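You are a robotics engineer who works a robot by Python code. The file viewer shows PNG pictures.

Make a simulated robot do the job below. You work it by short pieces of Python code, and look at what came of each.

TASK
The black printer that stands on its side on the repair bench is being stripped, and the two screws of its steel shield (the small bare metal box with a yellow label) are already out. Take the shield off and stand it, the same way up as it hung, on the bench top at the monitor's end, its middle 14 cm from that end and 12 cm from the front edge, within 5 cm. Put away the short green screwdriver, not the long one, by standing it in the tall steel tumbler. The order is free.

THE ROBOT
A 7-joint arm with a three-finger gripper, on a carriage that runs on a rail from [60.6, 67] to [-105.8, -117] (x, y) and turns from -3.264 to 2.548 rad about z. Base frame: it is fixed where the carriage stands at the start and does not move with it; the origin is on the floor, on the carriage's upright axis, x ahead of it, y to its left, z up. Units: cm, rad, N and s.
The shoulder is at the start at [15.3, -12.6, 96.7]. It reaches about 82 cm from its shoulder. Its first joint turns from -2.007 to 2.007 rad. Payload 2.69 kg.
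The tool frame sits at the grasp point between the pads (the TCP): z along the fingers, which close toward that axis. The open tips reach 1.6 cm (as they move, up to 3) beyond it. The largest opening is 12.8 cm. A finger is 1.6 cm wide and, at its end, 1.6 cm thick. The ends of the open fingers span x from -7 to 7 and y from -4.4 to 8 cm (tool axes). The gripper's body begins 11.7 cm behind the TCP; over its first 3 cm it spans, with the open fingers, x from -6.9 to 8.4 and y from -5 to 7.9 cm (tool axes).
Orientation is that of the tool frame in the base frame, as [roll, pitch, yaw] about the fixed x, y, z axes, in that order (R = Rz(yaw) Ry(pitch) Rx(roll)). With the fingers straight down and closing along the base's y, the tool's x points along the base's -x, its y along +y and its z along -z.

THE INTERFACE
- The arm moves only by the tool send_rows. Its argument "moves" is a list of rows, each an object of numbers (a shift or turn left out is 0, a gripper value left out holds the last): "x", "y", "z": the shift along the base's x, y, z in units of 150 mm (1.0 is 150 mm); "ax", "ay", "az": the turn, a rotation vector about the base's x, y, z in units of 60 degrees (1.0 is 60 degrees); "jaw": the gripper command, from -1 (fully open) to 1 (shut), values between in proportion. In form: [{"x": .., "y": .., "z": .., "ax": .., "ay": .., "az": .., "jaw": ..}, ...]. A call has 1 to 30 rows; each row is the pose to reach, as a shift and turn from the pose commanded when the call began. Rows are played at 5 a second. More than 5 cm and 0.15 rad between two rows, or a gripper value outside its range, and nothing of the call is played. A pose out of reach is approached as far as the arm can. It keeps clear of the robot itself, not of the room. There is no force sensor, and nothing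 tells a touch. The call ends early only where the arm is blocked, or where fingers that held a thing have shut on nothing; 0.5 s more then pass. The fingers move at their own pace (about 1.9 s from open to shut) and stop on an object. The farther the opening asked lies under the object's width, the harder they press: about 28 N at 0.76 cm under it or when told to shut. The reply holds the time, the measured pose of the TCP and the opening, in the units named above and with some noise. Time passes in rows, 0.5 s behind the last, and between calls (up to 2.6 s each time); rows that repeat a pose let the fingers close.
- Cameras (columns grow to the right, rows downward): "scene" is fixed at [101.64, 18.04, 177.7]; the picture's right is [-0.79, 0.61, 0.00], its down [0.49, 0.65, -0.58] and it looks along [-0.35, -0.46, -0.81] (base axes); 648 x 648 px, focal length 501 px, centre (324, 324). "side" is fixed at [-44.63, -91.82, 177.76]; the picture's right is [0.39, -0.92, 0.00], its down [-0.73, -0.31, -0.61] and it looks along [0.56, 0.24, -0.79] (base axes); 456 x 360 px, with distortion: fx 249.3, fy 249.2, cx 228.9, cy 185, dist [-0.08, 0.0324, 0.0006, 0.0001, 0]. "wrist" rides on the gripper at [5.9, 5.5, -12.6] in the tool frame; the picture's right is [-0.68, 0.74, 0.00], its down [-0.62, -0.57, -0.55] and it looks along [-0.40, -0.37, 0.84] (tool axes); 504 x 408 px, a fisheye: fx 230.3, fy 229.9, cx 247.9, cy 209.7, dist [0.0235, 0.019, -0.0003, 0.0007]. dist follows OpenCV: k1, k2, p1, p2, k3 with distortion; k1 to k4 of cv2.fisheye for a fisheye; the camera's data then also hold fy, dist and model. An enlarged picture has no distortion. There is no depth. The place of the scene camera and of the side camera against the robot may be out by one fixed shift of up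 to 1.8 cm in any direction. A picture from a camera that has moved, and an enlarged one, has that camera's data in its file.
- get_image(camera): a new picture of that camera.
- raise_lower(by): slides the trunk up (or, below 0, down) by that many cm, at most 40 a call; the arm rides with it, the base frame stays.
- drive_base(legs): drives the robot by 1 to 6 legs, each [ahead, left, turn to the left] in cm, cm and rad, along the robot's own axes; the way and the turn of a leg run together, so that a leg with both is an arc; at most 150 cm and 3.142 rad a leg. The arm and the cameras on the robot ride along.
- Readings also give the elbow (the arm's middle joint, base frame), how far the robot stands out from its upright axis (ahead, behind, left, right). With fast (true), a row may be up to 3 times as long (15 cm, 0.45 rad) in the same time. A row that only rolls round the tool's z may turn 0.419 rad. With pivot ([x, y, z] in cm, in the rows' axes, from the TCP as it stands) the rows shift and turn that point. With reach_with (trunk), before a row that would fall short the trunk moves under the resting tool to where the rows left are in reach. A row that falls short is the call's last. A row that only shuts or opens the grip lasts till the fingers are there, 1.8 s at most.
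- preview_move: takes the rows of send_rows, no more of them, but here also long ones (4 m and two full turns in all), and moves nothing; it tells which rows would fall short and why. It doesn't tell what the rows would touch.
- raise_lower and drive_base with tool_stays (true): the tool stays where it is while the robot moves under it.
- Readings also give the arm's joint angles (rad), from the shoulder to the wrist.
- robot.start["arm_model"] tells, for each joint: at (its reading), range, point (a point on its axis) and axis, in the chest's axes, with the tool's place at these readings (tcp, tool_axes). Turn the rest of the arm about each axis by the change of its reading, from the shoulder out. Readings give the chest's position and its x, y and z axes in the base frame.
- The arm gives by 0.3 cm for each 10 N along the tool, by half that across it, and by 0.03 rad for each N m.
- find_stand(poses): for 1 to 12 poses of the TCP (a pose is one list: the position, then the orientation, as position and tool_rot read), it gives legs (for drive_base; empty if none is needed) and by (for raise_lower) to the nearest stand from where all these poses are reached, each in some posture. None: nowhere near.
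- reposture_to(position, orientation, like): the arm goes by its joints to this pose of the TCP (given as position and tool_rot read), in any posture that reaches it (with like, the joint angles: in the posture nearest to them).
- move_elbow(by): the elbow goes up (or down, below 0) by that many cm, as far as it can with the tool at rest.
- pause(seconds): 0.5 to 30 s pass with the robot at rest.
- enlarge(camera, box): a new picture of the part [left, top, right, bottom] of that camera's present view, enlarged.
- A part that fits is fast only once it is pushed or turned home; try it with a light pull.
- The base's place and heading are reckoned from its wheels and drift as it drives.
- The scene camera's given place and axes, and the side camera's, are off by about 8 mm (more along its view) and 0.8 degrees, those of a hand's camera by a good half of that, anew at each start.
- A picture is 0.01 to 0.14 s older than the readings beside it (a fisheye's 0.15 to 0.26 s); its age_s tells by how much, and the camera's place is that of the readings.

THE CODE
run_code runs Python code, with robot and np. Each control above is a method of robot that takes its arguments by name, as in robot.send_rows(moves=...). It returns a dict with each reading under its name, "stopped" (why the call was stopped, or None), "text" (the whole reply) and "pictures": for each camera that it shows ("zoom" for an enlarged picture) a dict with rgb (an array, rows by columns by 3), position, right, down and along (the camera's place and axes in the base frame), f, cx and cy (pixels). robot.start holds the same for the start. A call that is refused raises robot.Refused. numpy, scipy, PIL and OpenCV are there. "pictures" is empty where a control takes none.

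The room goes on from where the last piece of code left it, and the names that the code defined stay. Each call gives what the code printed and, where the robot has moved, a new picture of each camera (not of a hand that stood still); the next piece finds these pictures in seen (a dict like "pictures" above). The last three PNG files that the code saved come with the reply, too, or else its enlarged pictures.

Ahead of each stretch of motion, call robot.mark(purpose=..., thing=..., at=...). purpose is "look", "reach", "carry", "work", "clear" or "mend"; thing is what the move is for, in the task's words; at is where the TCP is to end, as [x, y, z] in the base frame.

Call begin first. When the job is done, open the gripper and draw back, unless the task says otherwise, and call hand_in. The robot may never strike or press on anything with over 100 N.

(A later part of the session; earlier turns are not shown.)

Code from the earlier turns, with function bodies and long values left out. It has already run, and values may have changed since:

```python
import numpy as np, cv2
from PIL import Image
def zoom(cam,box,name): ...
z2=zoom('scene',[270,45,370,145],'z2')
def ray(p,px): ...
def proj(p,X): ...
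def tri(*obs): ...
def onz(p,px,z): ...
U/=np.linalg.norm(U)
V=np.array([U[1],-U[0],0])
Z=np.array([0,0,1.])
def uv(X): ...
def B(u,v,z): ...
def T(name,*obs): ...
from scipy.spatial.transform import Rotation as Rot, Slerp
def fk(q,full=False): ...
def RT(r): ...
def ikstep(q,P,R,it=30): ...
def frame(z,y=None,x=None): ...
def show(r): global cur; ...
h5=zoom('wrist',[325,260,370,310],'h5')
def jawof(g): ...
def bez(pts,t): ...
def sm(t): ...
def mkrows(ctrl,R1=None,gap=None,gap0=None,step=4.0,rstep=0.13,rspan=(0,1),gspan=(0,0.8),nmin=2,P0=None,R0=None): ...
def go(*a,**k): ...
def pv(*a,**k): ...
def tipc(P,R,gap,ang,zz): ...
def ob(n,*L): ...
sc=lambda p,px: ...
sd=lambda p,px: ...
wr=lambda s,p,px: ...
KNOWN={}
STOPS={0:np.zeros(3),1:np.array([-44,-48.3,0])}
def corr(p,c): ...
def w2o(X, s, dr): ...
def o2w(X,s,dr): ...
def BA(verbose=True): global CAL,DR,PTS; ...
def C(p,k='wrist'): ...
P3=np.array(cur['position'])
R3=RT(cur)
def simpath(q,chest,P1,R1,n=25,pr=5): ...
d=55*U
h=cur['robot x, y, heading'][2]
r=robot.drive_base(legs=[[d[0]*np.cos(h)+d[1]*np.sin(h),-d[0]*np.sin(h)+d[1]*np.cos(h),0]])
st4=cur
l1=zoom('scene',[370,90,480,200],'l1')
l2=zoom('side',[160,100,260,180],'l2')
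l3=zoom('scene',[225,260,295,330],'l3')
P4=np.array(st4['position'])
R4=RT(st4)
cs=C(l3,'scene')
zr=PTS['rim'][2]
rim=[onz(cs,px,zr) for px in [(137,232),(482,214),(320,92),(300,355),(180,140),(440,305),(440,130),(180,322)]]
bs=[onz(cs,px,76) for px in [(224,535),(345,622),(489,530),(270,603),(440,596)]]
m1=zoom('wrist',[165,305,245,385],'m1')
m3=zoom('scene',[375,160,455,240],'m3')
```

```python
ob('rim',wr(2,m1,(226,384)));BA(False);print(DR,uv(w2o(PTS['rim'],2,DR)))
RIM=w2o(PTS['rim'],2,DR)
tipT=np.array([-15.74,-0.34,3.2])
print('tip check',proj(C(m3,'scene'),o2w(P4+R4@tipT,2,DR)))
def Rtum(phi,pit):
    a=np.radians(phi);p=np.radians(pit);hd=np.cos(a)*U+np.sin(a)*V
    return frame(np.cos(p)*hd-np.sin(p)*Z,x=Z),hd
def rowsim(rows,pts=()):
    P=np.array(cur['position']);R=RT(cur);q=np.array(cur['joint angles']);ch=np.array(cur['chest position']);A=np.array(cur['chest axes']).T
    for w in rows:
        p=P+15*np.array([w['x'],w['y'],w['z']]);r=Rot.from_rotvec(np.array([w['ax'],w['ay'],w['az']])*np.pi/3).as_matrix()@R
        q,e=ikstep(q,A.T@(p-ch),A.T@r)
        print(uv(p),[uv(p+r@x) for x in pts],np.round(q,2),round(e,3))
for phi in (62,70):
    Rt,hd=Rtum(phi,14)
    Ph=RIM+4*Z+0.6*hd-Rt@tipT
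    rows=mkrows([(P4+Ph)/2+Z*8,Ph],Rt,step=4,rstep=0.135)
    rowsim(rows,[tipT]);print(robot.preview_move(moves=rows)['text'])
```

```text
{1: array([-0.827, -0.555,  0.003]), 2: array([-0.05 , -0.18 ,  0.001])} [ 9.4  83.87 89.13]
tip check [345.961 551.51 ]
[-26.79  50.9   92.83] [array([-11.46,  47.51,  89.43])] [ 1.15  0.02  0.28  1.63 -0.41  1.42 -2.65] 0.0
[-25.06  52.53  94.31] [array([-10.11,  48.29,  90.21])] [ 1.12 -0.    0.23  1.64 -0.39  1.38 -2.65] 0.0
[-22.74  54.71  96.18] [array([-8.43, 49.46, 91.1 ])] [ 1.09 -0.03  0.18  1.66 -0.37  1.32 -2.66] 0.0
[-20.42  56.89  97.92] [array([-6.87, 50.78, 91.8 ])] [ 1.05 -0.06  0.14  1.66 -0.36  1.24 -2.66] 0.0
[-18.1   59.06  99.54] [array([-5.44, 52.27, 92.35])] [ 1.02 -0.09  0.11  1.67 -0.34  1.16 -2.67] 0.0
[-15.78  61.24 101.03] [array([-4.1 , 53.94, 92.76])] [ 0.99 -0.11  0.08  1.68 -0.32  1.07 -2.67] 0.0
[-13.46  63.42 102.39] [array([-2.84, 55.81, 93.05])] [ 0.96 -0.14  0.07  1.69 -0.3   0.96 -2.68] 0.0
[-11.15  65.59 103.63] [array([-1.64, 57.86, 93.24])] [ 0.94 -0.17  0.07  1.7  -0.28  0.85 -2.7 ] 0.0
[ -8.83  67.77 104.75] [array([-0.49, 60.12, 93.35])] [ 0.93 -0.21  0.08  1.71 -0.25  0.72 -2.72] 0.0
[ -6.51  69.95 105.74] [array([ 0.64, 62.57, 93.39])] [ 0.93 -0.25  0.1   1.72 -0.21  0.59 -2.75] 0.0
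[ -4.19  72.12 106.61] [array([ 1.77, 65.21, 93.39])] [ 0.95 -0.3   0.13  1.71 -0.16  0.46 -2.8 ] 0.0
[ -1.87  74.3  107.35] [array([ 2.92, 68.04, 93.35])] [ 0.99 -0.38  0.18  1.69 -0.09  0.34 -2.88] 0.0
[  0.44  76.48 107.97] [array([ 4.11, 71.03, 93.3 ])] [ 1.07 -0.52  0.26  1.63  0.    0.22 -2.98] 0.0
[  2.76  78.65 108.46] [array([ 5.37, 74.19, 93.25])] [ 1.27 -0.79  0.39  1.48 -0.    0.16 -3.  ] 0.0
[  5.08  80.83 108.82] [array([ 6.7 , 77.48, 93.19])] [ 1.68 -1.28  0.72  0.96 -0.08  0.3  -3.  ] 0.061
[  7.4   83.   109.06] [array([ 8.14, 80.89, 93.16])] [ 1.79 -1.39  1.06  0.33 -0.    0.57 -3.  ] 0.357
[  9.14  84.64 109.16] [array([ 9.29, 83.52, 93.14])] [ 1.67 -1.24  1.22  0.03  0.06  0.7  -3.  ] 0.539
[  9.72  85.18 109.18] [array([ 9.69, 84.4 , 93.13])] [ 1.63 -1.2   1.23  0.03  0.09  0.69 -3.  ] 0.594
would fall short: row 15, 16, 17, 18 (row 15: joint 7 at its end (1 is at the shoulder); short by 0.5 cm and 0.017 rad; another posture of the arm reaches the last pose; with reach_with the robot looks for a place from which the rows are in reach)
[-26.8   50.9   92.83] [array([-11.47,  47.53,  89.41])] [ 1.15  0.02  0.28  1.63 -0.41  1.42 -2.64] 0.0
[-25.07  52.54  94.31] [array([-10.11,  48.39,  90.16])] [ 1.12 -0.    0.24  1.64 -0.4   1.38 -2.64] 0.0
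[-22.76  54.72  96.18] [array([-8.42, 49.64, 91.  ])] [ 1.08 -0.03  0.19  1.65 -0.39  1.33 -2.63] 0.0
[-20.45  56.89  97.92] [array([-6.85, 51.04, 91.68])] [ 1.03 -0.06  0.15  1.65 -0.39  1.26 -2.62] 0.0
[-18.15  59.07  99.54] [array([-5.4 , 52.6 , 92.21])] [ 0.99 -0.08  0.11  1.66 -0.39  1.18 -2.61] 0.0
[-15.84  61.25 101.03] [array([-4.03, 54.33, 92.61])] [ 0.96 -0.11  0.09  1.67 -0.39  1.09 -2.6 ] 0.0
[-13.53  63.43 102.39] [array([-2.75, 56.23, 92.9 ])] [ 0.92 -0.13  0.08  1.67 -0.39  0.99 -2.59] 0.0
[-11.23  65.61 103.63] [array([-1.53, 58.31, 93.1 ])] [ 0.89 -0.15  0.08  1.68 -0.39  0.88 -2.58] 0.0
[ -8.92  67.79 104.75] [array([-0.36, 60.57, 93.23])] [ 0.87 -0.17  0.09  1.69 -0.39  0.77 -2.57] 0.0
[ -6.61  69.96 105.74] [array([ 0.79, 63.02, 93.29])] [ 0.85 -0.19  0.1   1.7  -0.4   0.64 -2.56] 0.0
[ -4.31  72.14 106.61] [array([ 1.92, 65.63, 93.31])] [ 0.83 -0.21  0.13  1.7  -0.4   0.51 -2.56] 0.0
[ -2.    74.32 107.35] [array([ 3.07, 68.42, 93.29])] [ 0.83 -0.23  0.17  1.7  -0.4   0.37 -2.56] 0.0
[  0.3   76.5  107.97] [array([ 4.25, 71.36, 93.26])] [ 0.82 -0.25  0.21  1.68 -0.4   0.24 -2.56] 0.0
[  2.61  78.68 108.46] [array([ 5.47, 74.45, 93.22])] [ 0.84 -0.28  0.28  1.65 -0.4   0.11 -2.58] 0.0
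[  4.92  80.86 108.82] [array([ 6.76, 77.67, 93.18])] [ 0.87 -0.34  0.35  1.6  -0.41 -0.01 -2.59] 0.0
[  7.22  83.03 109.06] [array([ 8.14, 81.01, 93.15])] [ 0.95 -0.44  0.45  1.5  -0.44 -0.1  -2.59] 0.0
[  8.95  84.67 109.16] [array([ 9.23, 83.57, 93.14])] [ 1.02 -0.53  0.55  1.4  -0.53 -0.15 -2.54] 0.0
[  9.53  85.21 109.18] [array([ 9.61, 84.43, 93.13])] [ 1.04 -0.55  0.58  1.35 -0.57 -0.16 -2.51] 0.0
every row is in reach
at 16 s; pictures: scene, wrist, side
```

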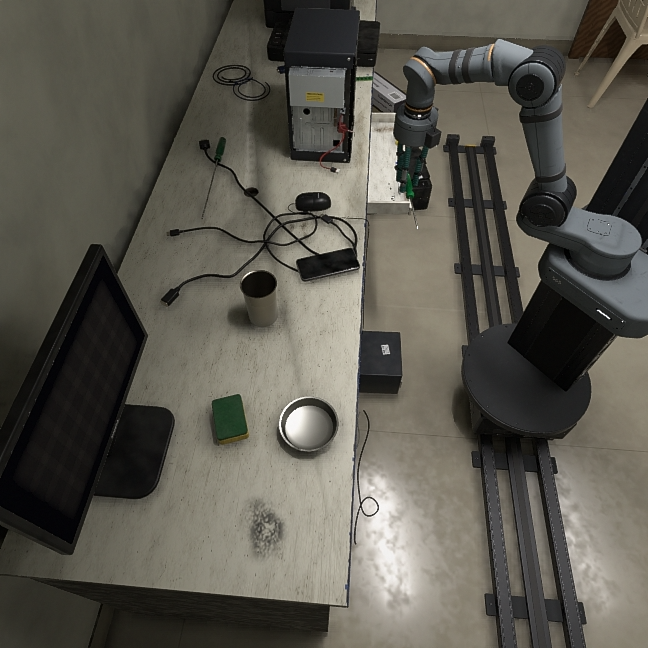

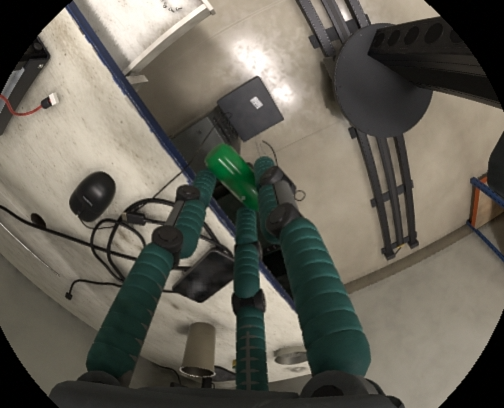

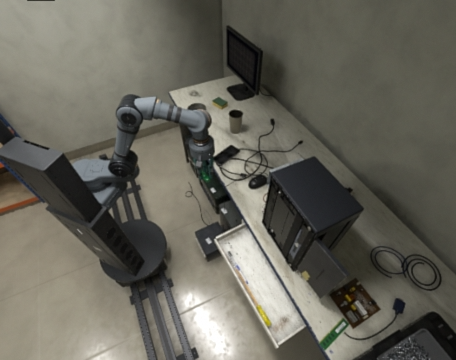

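```python
def absrow(P,R):
    d=(P-np.array(cur['position']))/15;a=Rot.from_matrix(R@RT(cur).T).as_rotvec()/(np.pi/3)
    return dict(x=float(d[0]),y=float(d[1]),z=float(d[2]),ax=float(a[0]),ay=float(a[1]),az=float(a[2]))
Rs=frame(V,x=Z)
for phi in (70,73,76):
    Rt,hd=Rtum(phi,8);Rt2,_=Rtum(phi,20)
    Ph=RIM+4*Z+0.3*hd-Rt@tipT
    Pi=RIM-12.4*Z-1.8*hd-Rt2@tipT
    rows=mkrows([(P4+Ph)/2+Z*8,Ph],Rt,step=4,rstep=0.135)
    more=[absrow(Pi,Rt2),absrow(Pi-10*hd+8*Z,Rt2),absrow(B(-48.5,60,104),Rs),absrow(B(-48.5,70,104),Rs)]
    print(phi,robot.preview_move(moves=rows+more)['text'])
    if phi==73: rowsim(rows+more,[tipT])
```

```text
70 every row is in reach
73 every row is in reach
[-26.81  50.87  92.83] [array([-11.48,  47.53,  89.39])] [ 1.15  0.02  0.28  1.64 -0.41  1.42 -2.64] 0.0
[-25.11  52.42  94.31] [array([-10.15,  48.37,  90.07])] [ 1.12  0.    0.23  1.65 -0.4   1.37 -2.63] 0.0
[-22.84  54.48  96.18] [array([-8.49, 49.62, 90.82])] [ 1.07 -0.02  0.17  1.68 -0.39  1.3  -2.61] 0.0
[-20.58  56.54  97.92] [array([-6.95, 51.02, 91.42])] [ 1.03 -0.05  0.12  1.7  -0.39  1.22 -2.59] 0.0
[-18.31  58.6   99.53] [array([-5.52, 52.59, 91.89])] [ 0.98 -0.07  0.08  1.72 -0.4   1.13 -2.56] 0.0
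[-16.04  60.66 101.02] [array([-4.18, 54.32, 92.24])] [ 0.94 -0.09  0.05  1.74 -0.4   1.03 -2.53] 0.0
[-13.78  62.72 102.39] [array([-2.91, 56.23, 92.49])] [ 0.9  -0.11  0.03  1.76 -0.42  0.91 -2.5 ] 0.0
[-11.51  64.78 103.63] [array([-1.7 , 58.32, 92.67])] [ 0.86 -0.12  0.02  1.79 -0.44  0.79 -2.46] 0.0
[ -9.25  66.84 104.74] [array([-0.54, 60.59, 92.78])] [ 0.82 -0.13  0.02  1.81 -0.47  0.66 -2.42] 0.0
[ -6.98  68.9  105.73] [array([ 0.61, 63.03, 92.85])] [ 0.78 -0.12  0.03  1.84 -0.51  0.52 -2.36] 0.0
[ -4.71  70.96 106.6 ] [array([ 1.75, 65.64, 92.88])] [ 0.73 -0.09  0.05  1.86 -0.57  0.36 -2.3 ] 0.0
[ -2.45  73.02 107.34] [array([ 2.9 , 68.41, 92.91])] [ 0.65  0.    0.09  1.87 -0.66  0.2  -2.21] 0.0
[ -0.18  75.08 107.95] [array([ 4.08, 71.33, 92.93])] [ 0.5   0.21  0.15  1.87 -0.75  0.01 -2.13] 0.0
[  2.08  77.14 108.45] [array([ 5.32, 74.38, 92.95])] [ 0.31  0.46  0.24  1.81 -0.76 -0.18 -2.14] 0.0
[  4.35  79.2  108.81] [array([ 6.62, 77.55, 92.99])] [ 0.21  0.6   0.33  1.74 -0.69 -0.34 -2.23] 0.0
[  6.62  81.26 109.05] [array([ 8.01, 80.81, 93.05])] [ 0.16  0.64  0.43  1.66 -0.63 -0.47 -2.3 ] 0.0
[  8.31  82.81 109.15] [array([ 9.11, 83.32, 93.11])] [ 0.16  0.64  0.5   1.6  -0.61 -0.56 -2.34] 0.0
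[  8.88  83.32 109.17] [array([ 9.49, 84.16, 93.13])] [ 0.16  0.63  0.53  1.57 -0.6  -0.59 -2.35] 0.0
[ 9.25 84.52 92.62] [array([ 8.88, 82.15, 76.73])] [ 0.13  0.65  0.81  1.54 -0.52 -0.59 -2.5 ] 0.0
[  6.32  74.96 100.62] [array([ 5.95, 72.59, 84.73])] [ 0.1   0.79  0.39  1.96 -0.68 -0.65 -2.37] 0.0
[-48.5  60.  104. ] [array([-48.16,  63.2 ,  88.26])] [ 1.1   0.88  0.68  1.72 -0.84 -1.61 -1.95] 0.0
[-48.5  70.  104. ] [array([-48.16,  73.2 ,  88.26])] [ 1.08  0.69  0.81  1.44 -0.82 -1.36 -1.95] 0.0
76 every row is in reach
at 16 s; pictures: scene, wrist, side
```

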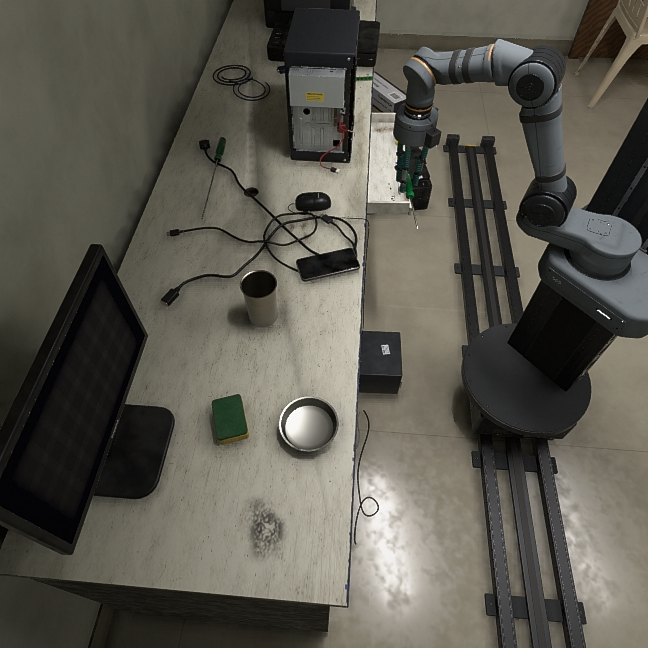

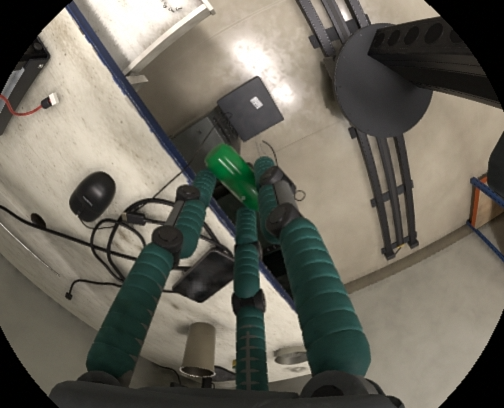

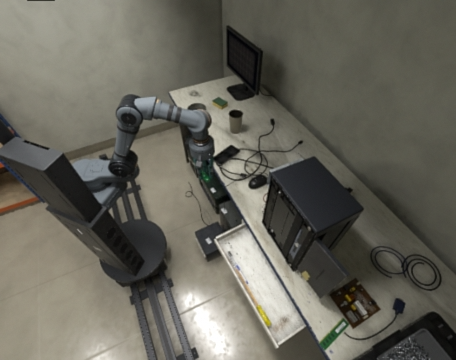

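```python
phi=70
Rt,hd=Rtum(phi,8);Rt2,_=Rtum(phi,20)
Ph=RIM+4*Z+0.3*hd-Rt@tipT
Pi=RIM-12.4*Z-1.8*hd-Rt2@tipT
robot.mark(purpose='carry',thing='short green screwdriver',at=Pi.tolist())
r=go([(P4+Ph)/2+Z*8,Ph],Rt,step=4,rstep=0.135)
st5=cur
n1=zoom('scene',[195,180,345,330],'n1')
n2=zoom('side',[185,55,295,142],'n2')
n3=zoom('wrist',[170,110,400,340],'n3')
```

```text
18 rows
stopped None t 20.3 tcp uvz [  8.78  83.38 109.03] rot [-3.137, -1.432, -0.392] gap 3.73 q [0.517, 0.182, 0.471, 1.676, -0.476, -0.599, -2.466] base [-7.11, -7.99, 0.014] chest [-6.85, -7.6, 98.81] elbow [ -2.06  35.83 122.65]
n1 (648, 648, 3) {'position': array([101.64,  18.04, 177.7 ]), 'right': array([-0.794,  0.607,  0.   ]), 'down': array([ 0.494,  0.646, -0.582]), 'along': array([-0.353, -0.462, -0.814]), 'f': 2162.7, 'cx': 557.3, 'cy': 622.1, 'age_s': 0.035}
n2 (360, 456, 3) {'position': array([-44.63, -91.82, 177.76]), 'right': array([ 0.39 , -0.921,  0.   ]), 'down': array([-0.73 , -0.309, -0.61 ]), 'along': array([ 0.561,  0.238, -0.793]), 'f': 992.0, 'cx': 182.3, 'cy': 531.0, 'age_s': 0.016}
n3 (504, 504, 3) {'position': array([ 54.75, -49.83, 116.67]), 'right': array([-0.364, -0.647, -0.67 ]), 'down': array([-0.371,  0.76 , -0.533]), 'along': array([ 0.854,  0.054, -0.517]), 'f': 395.6, 'cx': 159.1, 'cy': 211.9, 'age_s': 0.174}
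at 20 s; pictures: scene, wrist, side, n1.png, n2.png, n3.png
```

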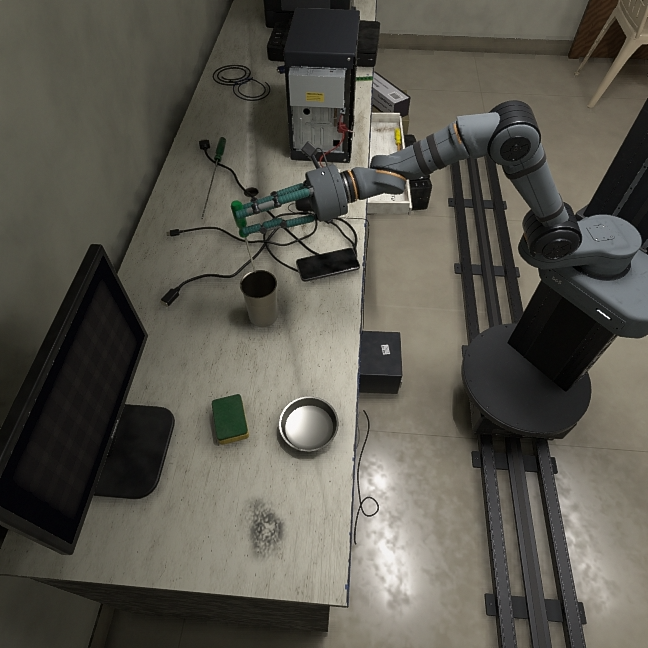

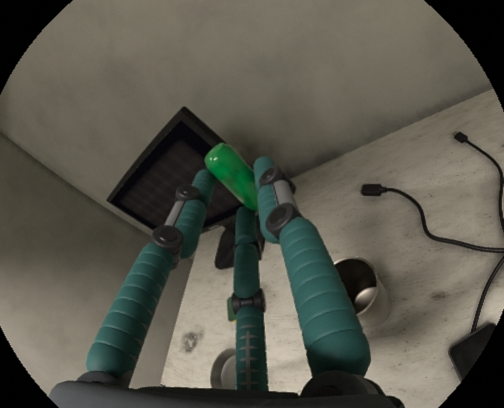

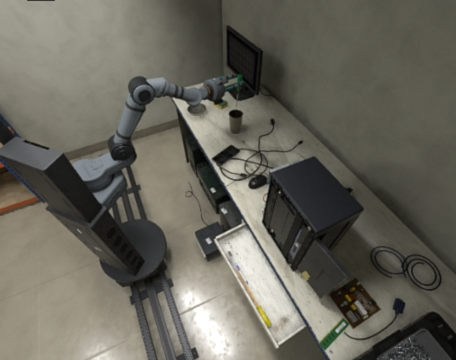

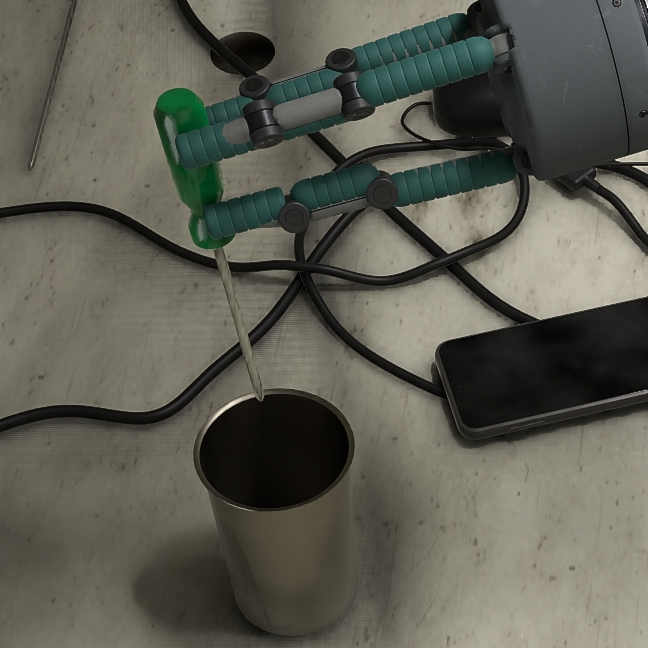

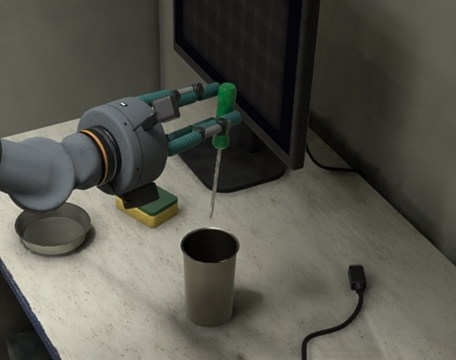

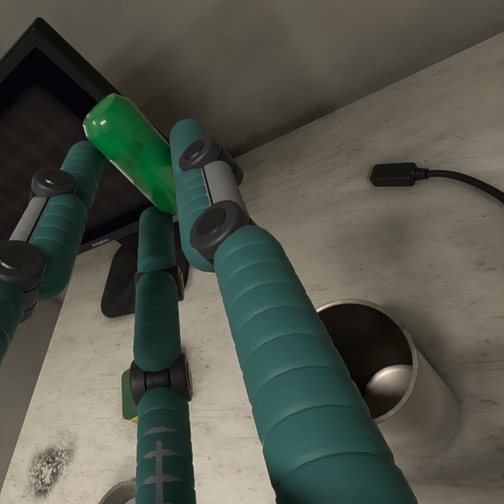

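```python
P5=np.array(cur['position']);R5=RT(cur)
a=T('tip',(C(n1,'scene'),(262,402)),(C(n2,'side'),(211,218)))
b=T('rim',(C(n1,'scene'),(274,449.5)),(C(n2,'side'),(210.5,245.5)))
c=T('butt',(C(n1,'scene'),(176,99)),(C(n2,'side'),(228,87)))
print('tip-rim',uv(a-b),'model',uv(P5+R5@tipT-RIM),'tipT',R5.T@(w2o(a,2,DR)-P5),'buttT',R5.T@(w2o(c,2,DR)-P5))
print([np.round(np.linalg.norm(onz(C(n3),px,RIM[2])-RIM),2) for px in [(350,299),(418,360),(385,418),(398,320)]])
# lower finger knuckles in tool frame (on the finger's plane)
nrm=R5@np.array([np.sin(np.radians(210)),-np.cos(np.radians(210)),0])
for px in [(294,215),(382,191),(294,233),(382,209),(205,220),(530,170)]:
    o,d=ray(C(n1,'scene'),px);o=w2o(o,2,DR);X=o+d*((P5-o)@nrm)/(d@nrm);print(R5.T@(X-P5))
```

```text
tip [ 68.95 -49.32  93.29] uv [ 9.67 84.22 93.29] [0.03, 0.03]
rim [ 68.6  -49.52  89.02] uv [ 9.28 84.09 89.02] [0.02, 0.02]
butt [ 69.61 -51.04 112.39] uv [  8.84  85.86 112.39] [0.11, 0.11]
tip-rim [0.39 0.12 4.27] model [0.04 0.32 3.86] tipT [-15.465  -0.636   3.081] buttT [3.63  0.695 1.691]
[np.float64(4.13), np.float64(4.43), np.float64(4.3), np.float64(4.27)]
[-2.766 -1.597 -1.691]
[-2.844 -1.642 -5.91 ]
[-3.464 -2.    -1.438]
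[-3.544 -2.046 -5.672]
[-1.945 -1.123  2.278]
[ -3.733  -2.155 -12.809]
at 20 s; pictures: none, as the robot has not moved
```

```python
tipT=np.array([-15.47,-0.64,3.08])
tgt=RIM.copy();tgt[2]=76.65
Pi=tgt-1.7*hd-0.1*Rt2[:,1]-Rt2@tipT
robot.mark(purpose='carry',thing='short green screwdriver',at=Pi.tolist())
r=go([Pi],Rt2,step=2.2)
n4=zoom('scene',[205,220,325,340],'n4')
n5=zoom('side',[195,80,271,140],'n5')
```

```text
10 rows
stopped None t 22.9 tcp uvz [ 9.14 84.85 92.53] rot [3.14, -1.225, -0.377] gap 3.73 q [0.463, 0.239, 0.768, 1.635, -0.419, -0.635, -2.576] base [-7.11, -7.99, 0.014] chest [-6.88, -7.58, 98.82] elbow [ -0.73  41.71 117.13]
n4 (648, 648, 3) {'position': array([101.64,  18.04, 177.7 ]), 'right': array([-0.794,  0.607,  0.   ]), 'down': array([ 0.494,  0.646, -0.582]), 'along': array([-0.353, -0.462, -0.814]), 'f': 2703.3, 'cx': 642.6, 'cy': 561.6, 'age_s': 0.027}
n5 (360, 456, 3) {'position': array([-44.63, -91.82, 177.76]), 'right': array([ 0.39 , -0.921,  0.   ]), 'down': array([-0.73 , -0.309, -0.61 ]), 'along': array([ 0.561,  0.238, -0.793]), 'f': 1456.6, 'cx': 203.5, 'cy': 623.6, 'age_s': 0.041}
at 23 s; pictures: scene, wrist, side, n4.png, n5.png
```

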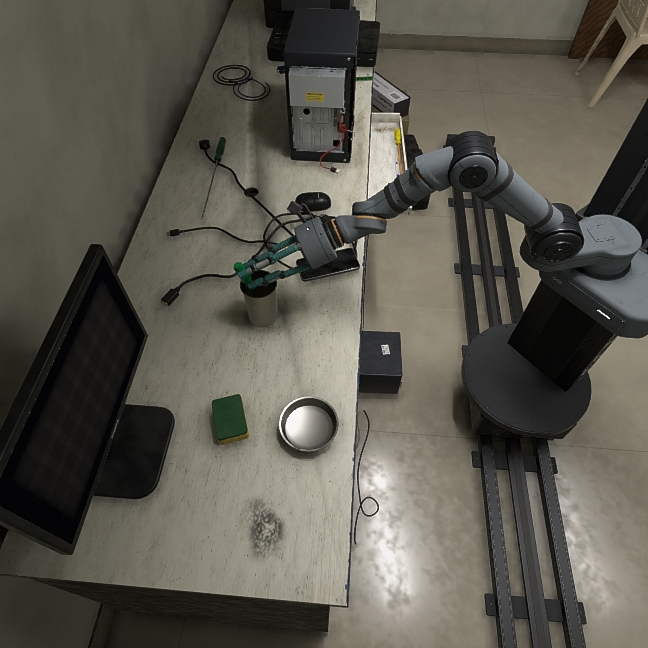

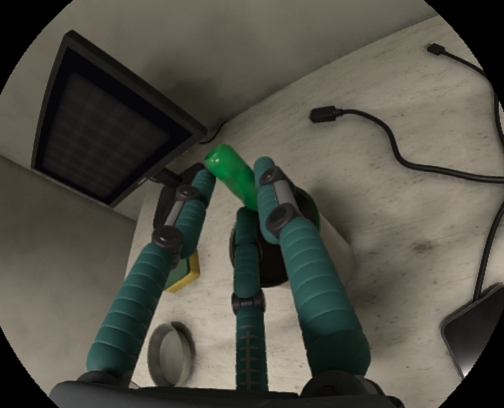

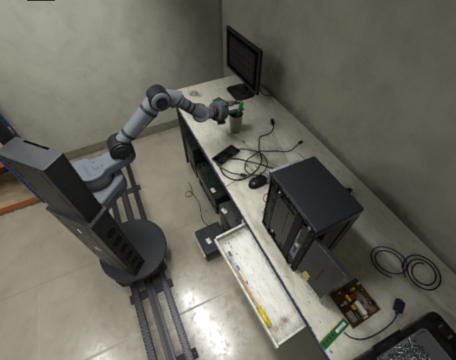

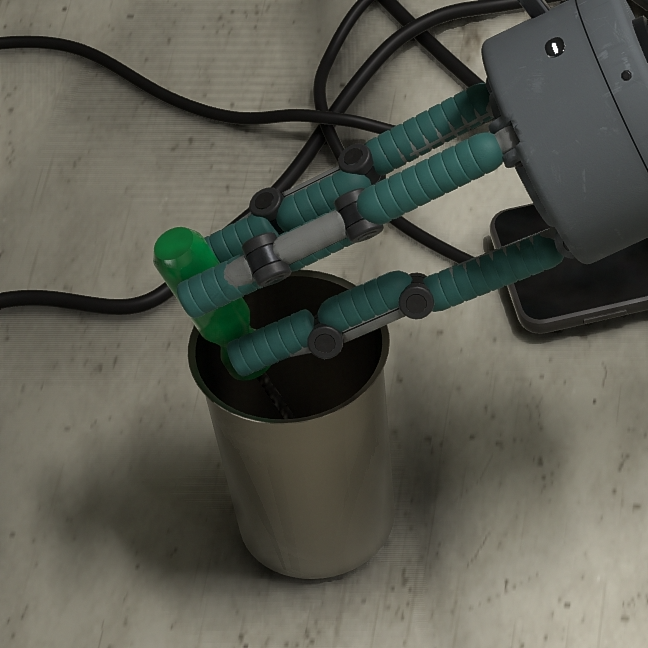

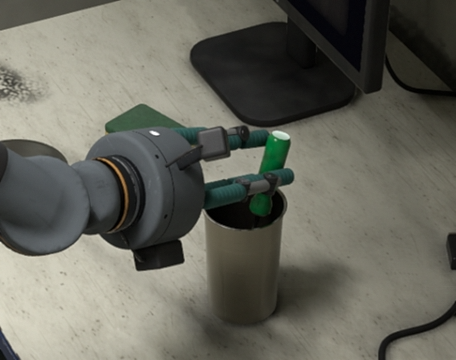

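```python
P6=np.array(cur['position']);R6=RT(cur)
Pb=P6-11*hd+8*Z
robot.mark(purpose='clear',thing='short green screwdriver',at=Pb.tolist())
rows=[{'jaw':jawof(4.8)}]+mkrows([P6-2*hd+3*Z,Pb],R6,step=2.5)
r=robot.send_rows(moves=rows);show(r)
n6=zoom('scene',[205,220,325,340],'n6')
n7=zoom('side',[195,80,271,140],'n7')
```

```text
stopped None t 25.6 tcp uvz [  5.54  74.24 100.34] rot [-3.139, -1.22, -0.386] gap 4.74 q [0.494, 0.3, 0.304, 2.112, -0.539, -0.684, -2.482] base [-7.11, -7.99, 0.014] chest [-6.85, -7.6, 98.81] elbow [ -2.85  31.75 125.01]
n6 (648, 648, 3) {'position': array([101.64,  18.04, 177.7 ]), 'right': array([-0.794,  0.607,  0.   ]), 'down': array([ 0.494,  0.646, -0.582]), 'along': array([-0.353, -0.462, -0.814]), 'f': 2703.3, 'cx': 642.6, 'cy': 561.6, 'age_s': 0.037}
n7 (360, 456, 3) {'position': array([-44.63, -91.82, 177.76]), 'right': array([ 0.39 , -0.921,  0.   ]), 'down': array([-0.73 , -0.309, -0.61 ]), 'along': array([ 0.561,  0.238, -0.793]), 'f': 1456.6, 'cx': 203.5, 'cy': 623.6, 'age_s': 0.018}
at 26 s; pictures: scene, wrist, side, n6.png, n7.png
```

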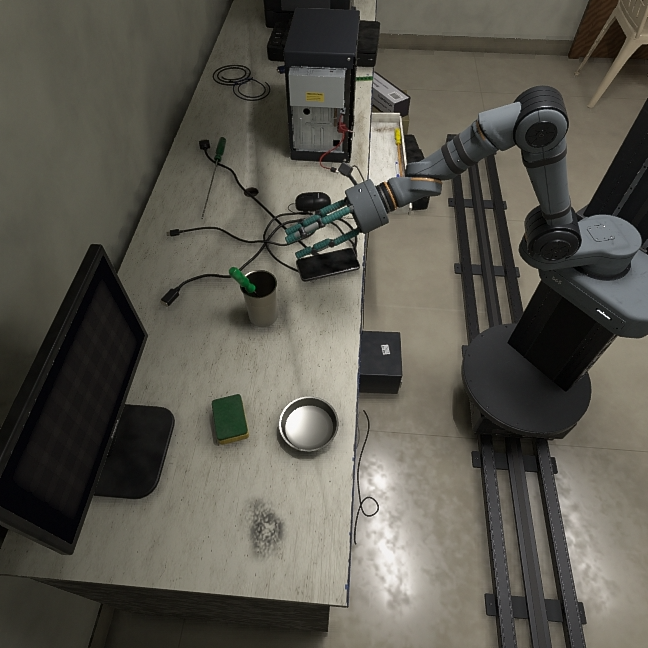

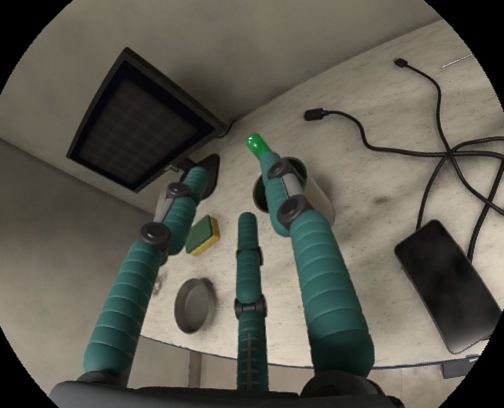

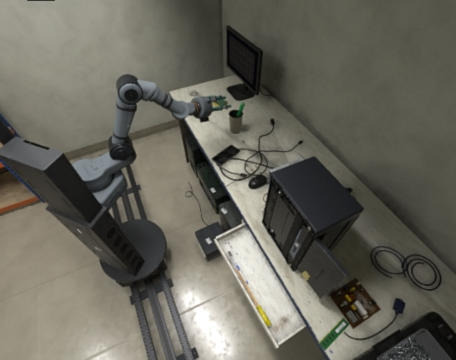

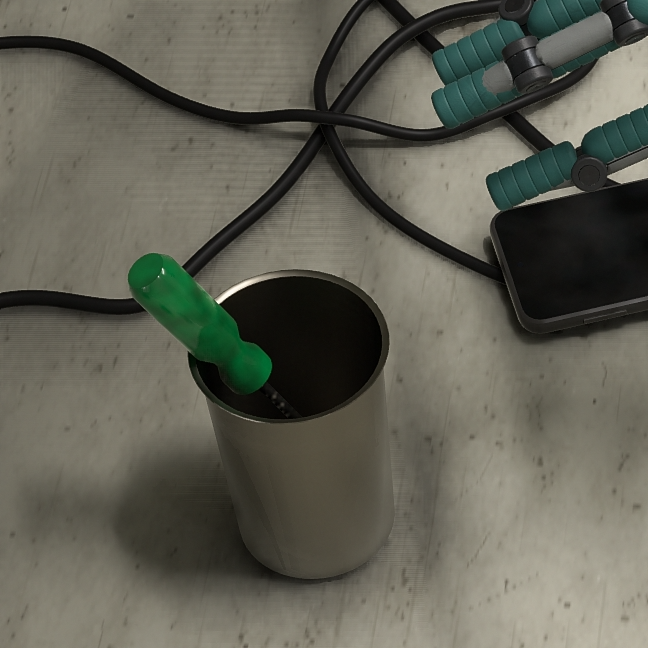

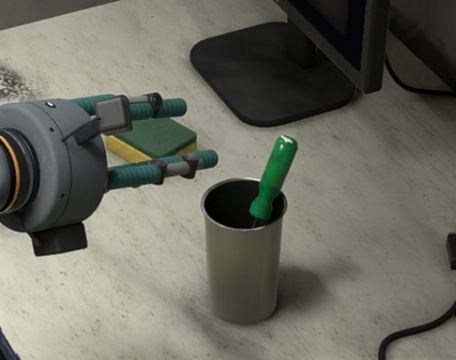

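```python
def onu(p,px,u):
    o,d=ray(p,px);return o+d*(u-o@U)/(d@U)
def onv(p,px,v):
    o,d=ray(p,px);return o+d*(v-o@V)/(d@V)
for px in [(418,352),(171,262)]: print('hole',uv(onu(C(z2,'scene'),px,-48.72)))
Pp=B(-47.5,60,103.3)
rows=mkrows([B(-22,59,103.5),Pp],Rs,gap=3.2,step=4.5)
t=robot.preview_move(moves=rows)['text'];print(t)
if t.startswith('every'):
    robot.mark(purpose='reach',thing='steel shield',at=B(-48.6,69.5,103.3).tolist())
    r=robot.send_rows(moves=rows);show(r);st7=cur
    o1=zoom('wrist',[190,80,350,240],'o1')
    o2=zoom('scene',[300,50,410,160],'o2')
    o3=zoom('side',[220,140,310,211],'o3')
```

```text
hole [-48.72  71.17 100.43]
hole [-48.72  81.59 103.92]
every row is in reach
stopped None t 29.1 tcp uvz [-47.66  60.04 103.37] rot [2.947, -1.566, -0.544] gap 3.16 q [1.421, 0.447, 0.597, 1.932, -0.733, -1.566, -2.115] base [-7.11, -7.99, 0.014] chest [-6.91, -7.52, 98.54] elbow [-33.08  24.91 120.39]
o1 (504, 504, 3) {'position': array([ -0.57, -71.03, 109.2 ]), 'right': array([-0.496, -0.545, -0.676]), 'down': array([-0.028,  0.788, -0.615]), 'along': array([ 0.868, -0.286, -0.406]), 'f': 621.3, 'cx': 176.7, 'cy': 416.2, 'age_s': 0.155}
o2 (648, 648, 3) {'position': array([101.64,  18.04, 177.7 ]), 'right': array([-0.794,  0.607,  0.   ]), 'down': array([ 0.494,  0.646, -0.582]), 'along': array([-0.353, -0.462, -0.814]), 'f': 2949.1, 'cx': 141.4, 'cy': 1614.1, 'age_s': 0.016}
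o3 (360, 456, 3) {'position': array([-44.63, -91.82, 177.76]), 'right': array([ 0.39 , -0.921,  0.   ]), 'down': array([-0.73 , -0.309, -0.61 ]), 'along': array([ 0.561,  0.238, -0.793]), 'f': 1249.3, 'cx': 44.9, 'cy': 228.1, 'age_s': 0.03}
at 29 s; pictures: scene, wrist, side, o1.png, o2.png, o3.png
```

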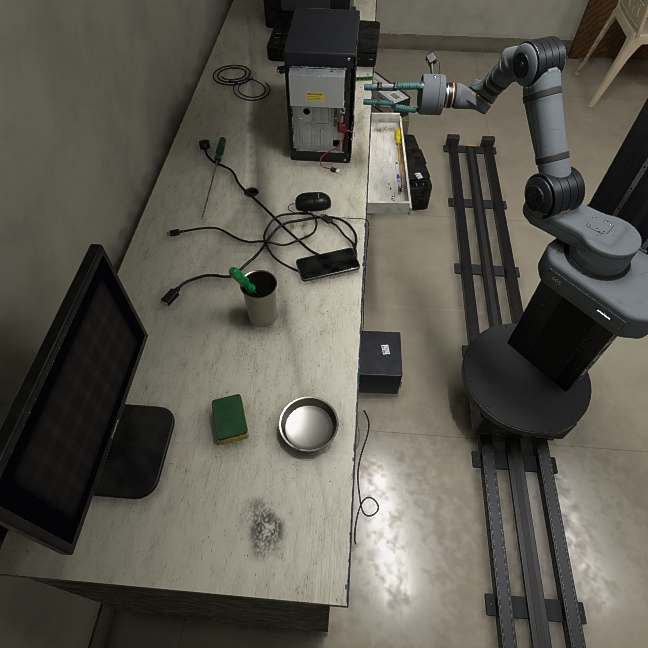

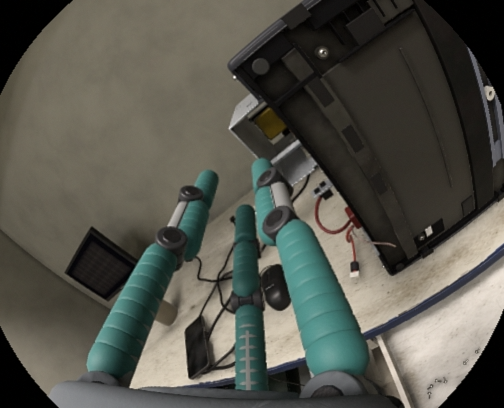

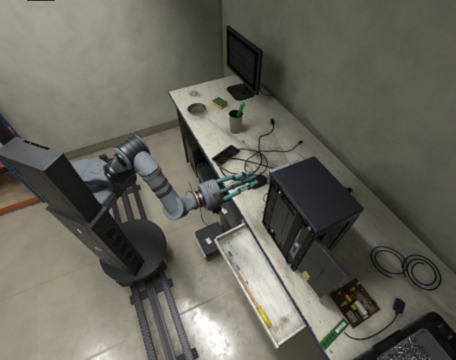

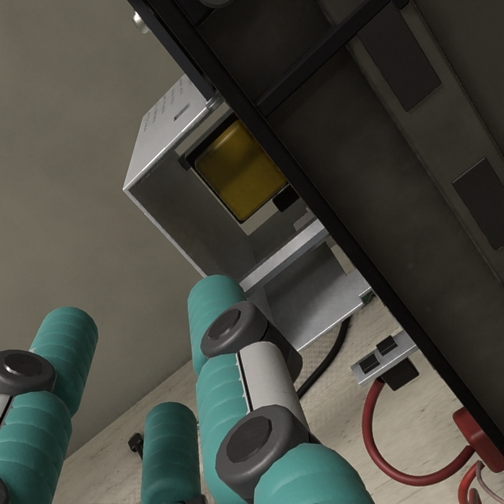

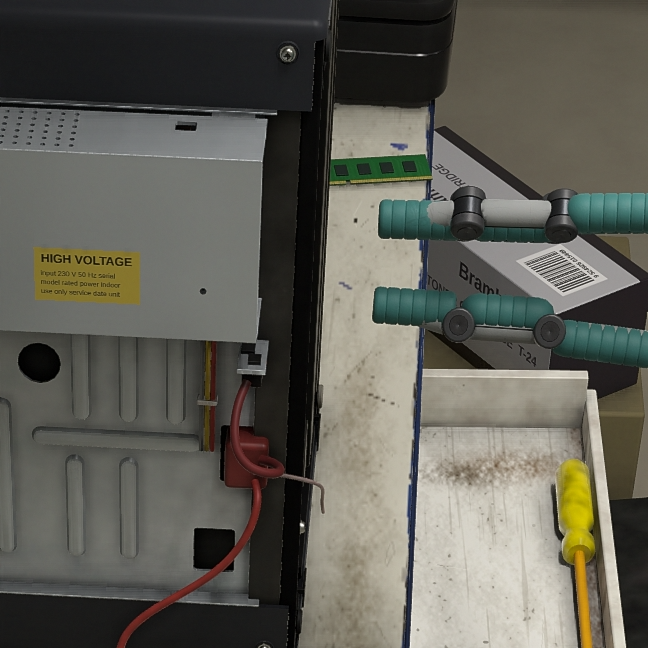

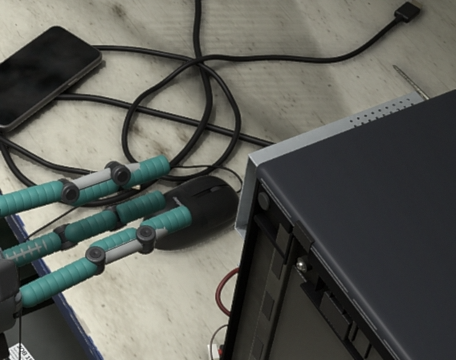

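```python
o4=zoom('wrist',[220,85,295,160],'o4')
o5=zoom('wrist',[265,130,340,205],'o5')
def rect(ps,origin,e1,e2,w,h,s,name,grid=True):
    out=np.zeros((int(h*s),int(w*s),3),np.uint8)
    jj,ii=np.meshgrid(np.arange(out.shape[1]),np.arange(out.shape[0]))
    X=origin+(jj[...,None]/s)*e1+(ii[...,None]/s)*e2
    for p in ps:
        d=X-p['position'];z=d@p['along']
        mx=(p['cx']+p['f']*(d@p['right'])/z).astype(np.float32);my=(p['cy']+p['f']*(d@p['down'])/z).astype(np.float32)
        im=cv2.remap(p['rgb'],mx,my,cv2.INTER_CUBIC);m=(mx>1)&(my>1)&(mx<p['rgb'].shape[1]-2)&(my<p['rgb'].shape[0]-2)&(z>0)
        out[m]=im[m]
    out=(255*(out/255.)**0.75).astype(np.uint8)
    if grid:
        for k in range(int(w)+1): cv2.line(out,(int(k*s),0),(int(k*s),10),(255,0,0),1)
        for k in range(int(h)+1): cv2.line(out,(0,int(k*s)),(10,int(k*s)),(255,0,0),1)
    Image.fromarray(out).save(name+'.png')
ob('s_tof',wr(2,o1,(123,189)),sc(o2,(262,162)),sd(o3,(248,157)))
P7=np.array(st7['position']);R7=RT(st7)
for ang,a,b,c in ((90,(215,298),None,(184,217)),(-30,(71,332),(392,219),(162,165)),(210,(170,425),(387,306),(158,203))):
    n='f7_%d'%ang;KNOWN[n]=(2,tipc(P7,R7,3.16,ang,2.35));ob(n,wr(2,o1,a),sd(o3,c))
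    if b: ob(n,sc(o2,b))
BA()
rect([C(o1),C(o4),C(o5)],B(-45,68.5,110),-U,-Z,13,16,60,'rect')
```

```text
o4 (504, 504, 3) {'position': array([ -0.57, -71.03, 109.2 ]), 'right': array([-0.496, -0.545, -0.676]), 'down': array([-0.028,  0.788, -0.615]), 'along': array([ 0.868, -0.286, -0.406]), 'f': 1305.7, 'cx': 190.2, 'cy': 790.1, 'age_s': 0.155}
o5 (504, 504, 3) {'position': array([ -0.57, -71.03, 109.2 ]), 'right': array([-0.496, -0.545, -0.676]), 'down': array([-0.028,  0.788, -0.615]), 'along': array([ 0.868, -0.286, -0.406]), 'f': 1388.6, 'cx': -103.7, 'cy': 529.5, 'age_s': 0.155}
{'scene': array([ 0.737,  0.338,  0.66 , -0.003, -0.004, -0.003]), 'side': array([0.313, 0.624, 1.825, 0.008, 0.003, 0.01 ]), 'wrist': array([ 0.408, -0.128, -0.443, -0.012,  0.008, -0.006])} {1: array([-0.954, -0.539,  0.006]), 2: array([ 0.104, -0.178, -0.002])}
big collar wrist [-2.827  0.788]
big f0_90 wrist [-0.37   2.541]
big f0_210 wrist [-0.363  2.954]
big s_tof wrist [-0.27 -2.24]
big f7_90 side [-0.9    2.133]
big f7_-30 side [-0.465  2.53 ]
collar [-81.68  53.98  64.61] now [-81.67  53.68  64.61]
corner [70.52 59.4  76.32] now [70.52 59.36 76.32]
dcorner [-97.43  49.21  67.35] now [-97.41  48.89  67.35]
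gbutt [-89.72  55.53  65.69] now [-89.71  55.22  65.69]
longtip [-23.47 107.23  76.8 ] now [-23.55 107.03  76.8 ]
rim [ 9.37 83.99 89.07] now [ 9.33 83.84 89.07]
s_bof [-48.77  68.64  97.82] now [-48.78  68.4   97.82]
s_tof [-48.89  68.58 106.45] now [-48.9   68.34 106.45]
s_tow [-48.82  83.47 106.59] now [-48.86  83.23 106.59]
tip [-70.99  51.5   63.84] now [-70.98  51.22  63.84]
ybutt [-90.22  49.9   65.44] now [-90.2   49.59  65.44]
ycollar [-81.47  49.47  64.8 ] now [-81.44  49.17  64.8 ]
at 29 s; pictures: o4.png, o5.png, rect.png
```

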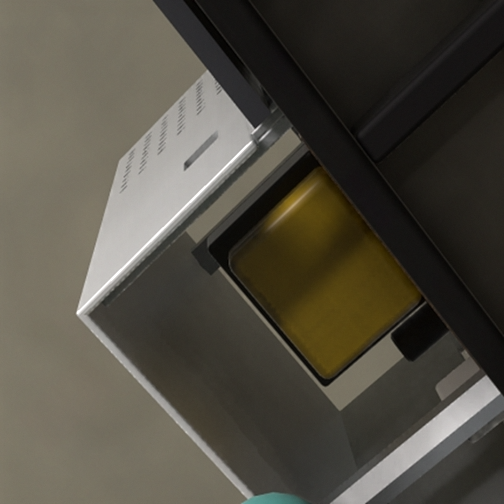

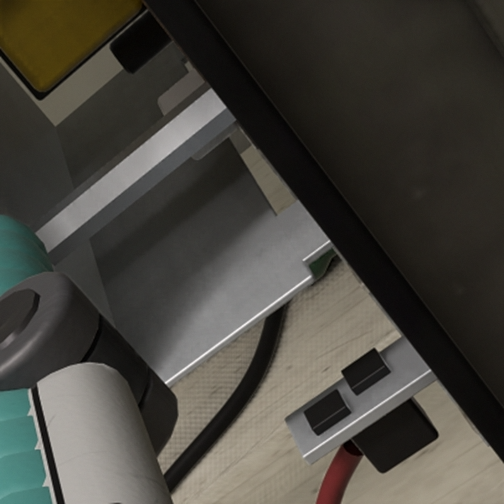

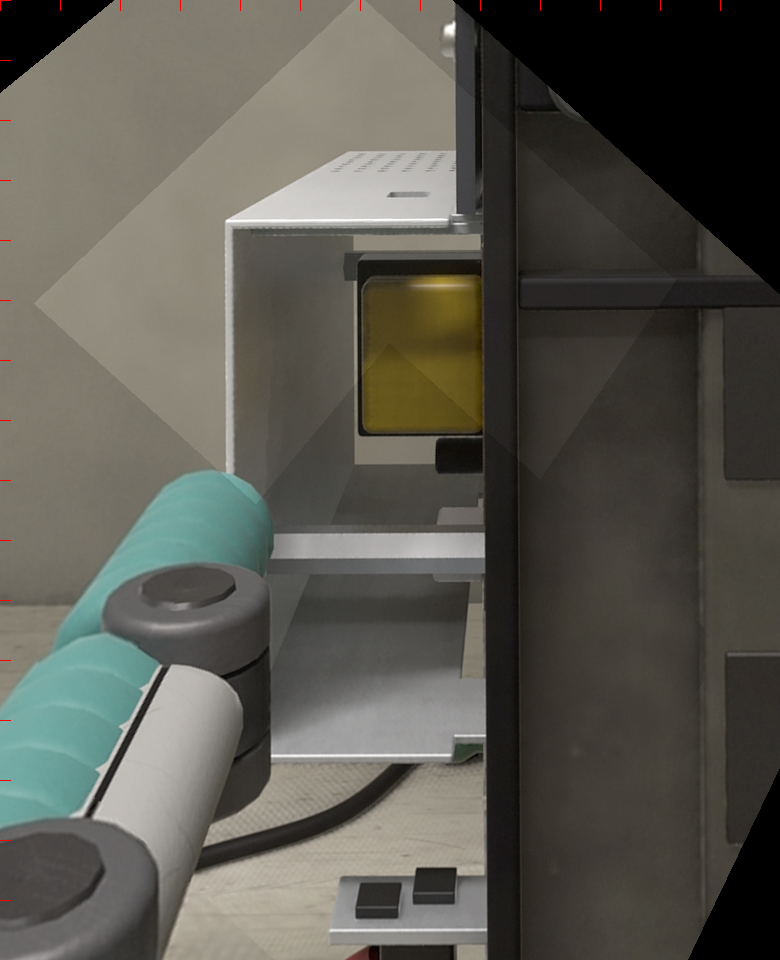

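```python
def inframe(p,k,s,s2):
    q=C(p,k);o=q['position'];f=lambda X:w2o(o2w(X,s,DR),s2,DR)
    r=dict(q);r['position']=f(o)
    for a in ('right','down','along'): r[a]=f(o+q[a])-f(o)
    return r
h5n=inframe(h5,'wrist',1,2)
T('transf corner',(h5n,(289,441)),(C(o4),(326,387)))
T('transf corner top',(h5n,(289,441)),(C(o4),(208,246)))
print('post',uv(onu(h5n,(274,271),-48.9)),uv(onu(C(o5),(45,238),-49.2)))
for v in (71,72,73,74,76):
    X=onv(C(o4),(326,387),v);print(v,uv(X),proj(h5n,X),uv(onv(C(o4),(208,246),v)))
for px in [(78,314),(160,402),(246,495),(250,142)]: print(uv(onv(C(o4),px,68.35)))
print('far top',uv(onv(C(o4),(119,159),83.3)),'far bottom',uv(onv(C(o4),(340,410),83.3)))
for px in [(168,386),(311,280)]: print(uv(onv(C(o5),px,68.35)))
im=h5['rgb'].astype(float);Image.fromarray((255*np.clip(im/160,0,1)**0.7).astype(np.uint8)).resize((1008,1008),Image.BICUBIC).save('h5b.png')
o6=zoom('scene',[322,60,352,90],'o6')
o7=zoom('wrist',[245,90,280,125],'o7')
```

```text
transf corner [ 19.97 -85.44 102.55] uv [-49.97  72.12 102.55] [1.05, 1.05]
transf corner top [ 16.9  -84.12 105.49] uv [-51.05  68.96 105.49] [0.16, 0.16]
post [-48.9   70.73 100.45] [-49.2   70.83 100.03]
71 [-50.68  71.   101.98] [216.494 342.41 ] [-50.69  71.   105.27]
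72 [-50.56  72.   101.68] [204.541 357.372] [-50.57  72.   105.1 ]
73 [-50.44  73.   101.38] [193.076 371.723] [-50.45  73.   104.94]
74 [-50.32  74.   101.08] [182.07 385.5 ] [-50.33  74.   104.78]
76 [-50.08  76.   100.48] [161.327 411.463] [-50.09  76.   104.45]
[-48.8   68.35 106.32]
[-48.82  68.35 104.42]
[-48.82  68.35 102.24]
[-52.44  68.35 106.37]
far top [-48.91  83.3  106.33] far bottom [-49.08  83.3   97.53]
[-49.55  68.35  97.4 ]
[-52.48  68.35  97.43]
o6 (648, 648, 3) {'position': array([101.64,  18.04, 177.7 ]), 'right': array([-0.794,  0.607,  0.   ]), 'down': array([ 0.494,  0.646, -0.582]), 'along': array([-0.353, -0.462, -0.814]), 'f': 8009.9, 'cx': 116.0, 'cy': 4308.0, 'age_s': 0.016}
o7 (504, 504, 3) {'position': array([ -0.57, -71.03, 109.2 ]), 'right': array([-0.496, -0.545, -0.676]), 'down': array([-0.028,  0.788, -0.615]), 'along': array([ 0.868, -0.286, -0.406]), 'f': 1880.2, 'cx': 120.8, 'cy': 1151.0, 'age_s': 0.155}
at 29 s; pictures: h5b.png, o6.png, o7.png
```

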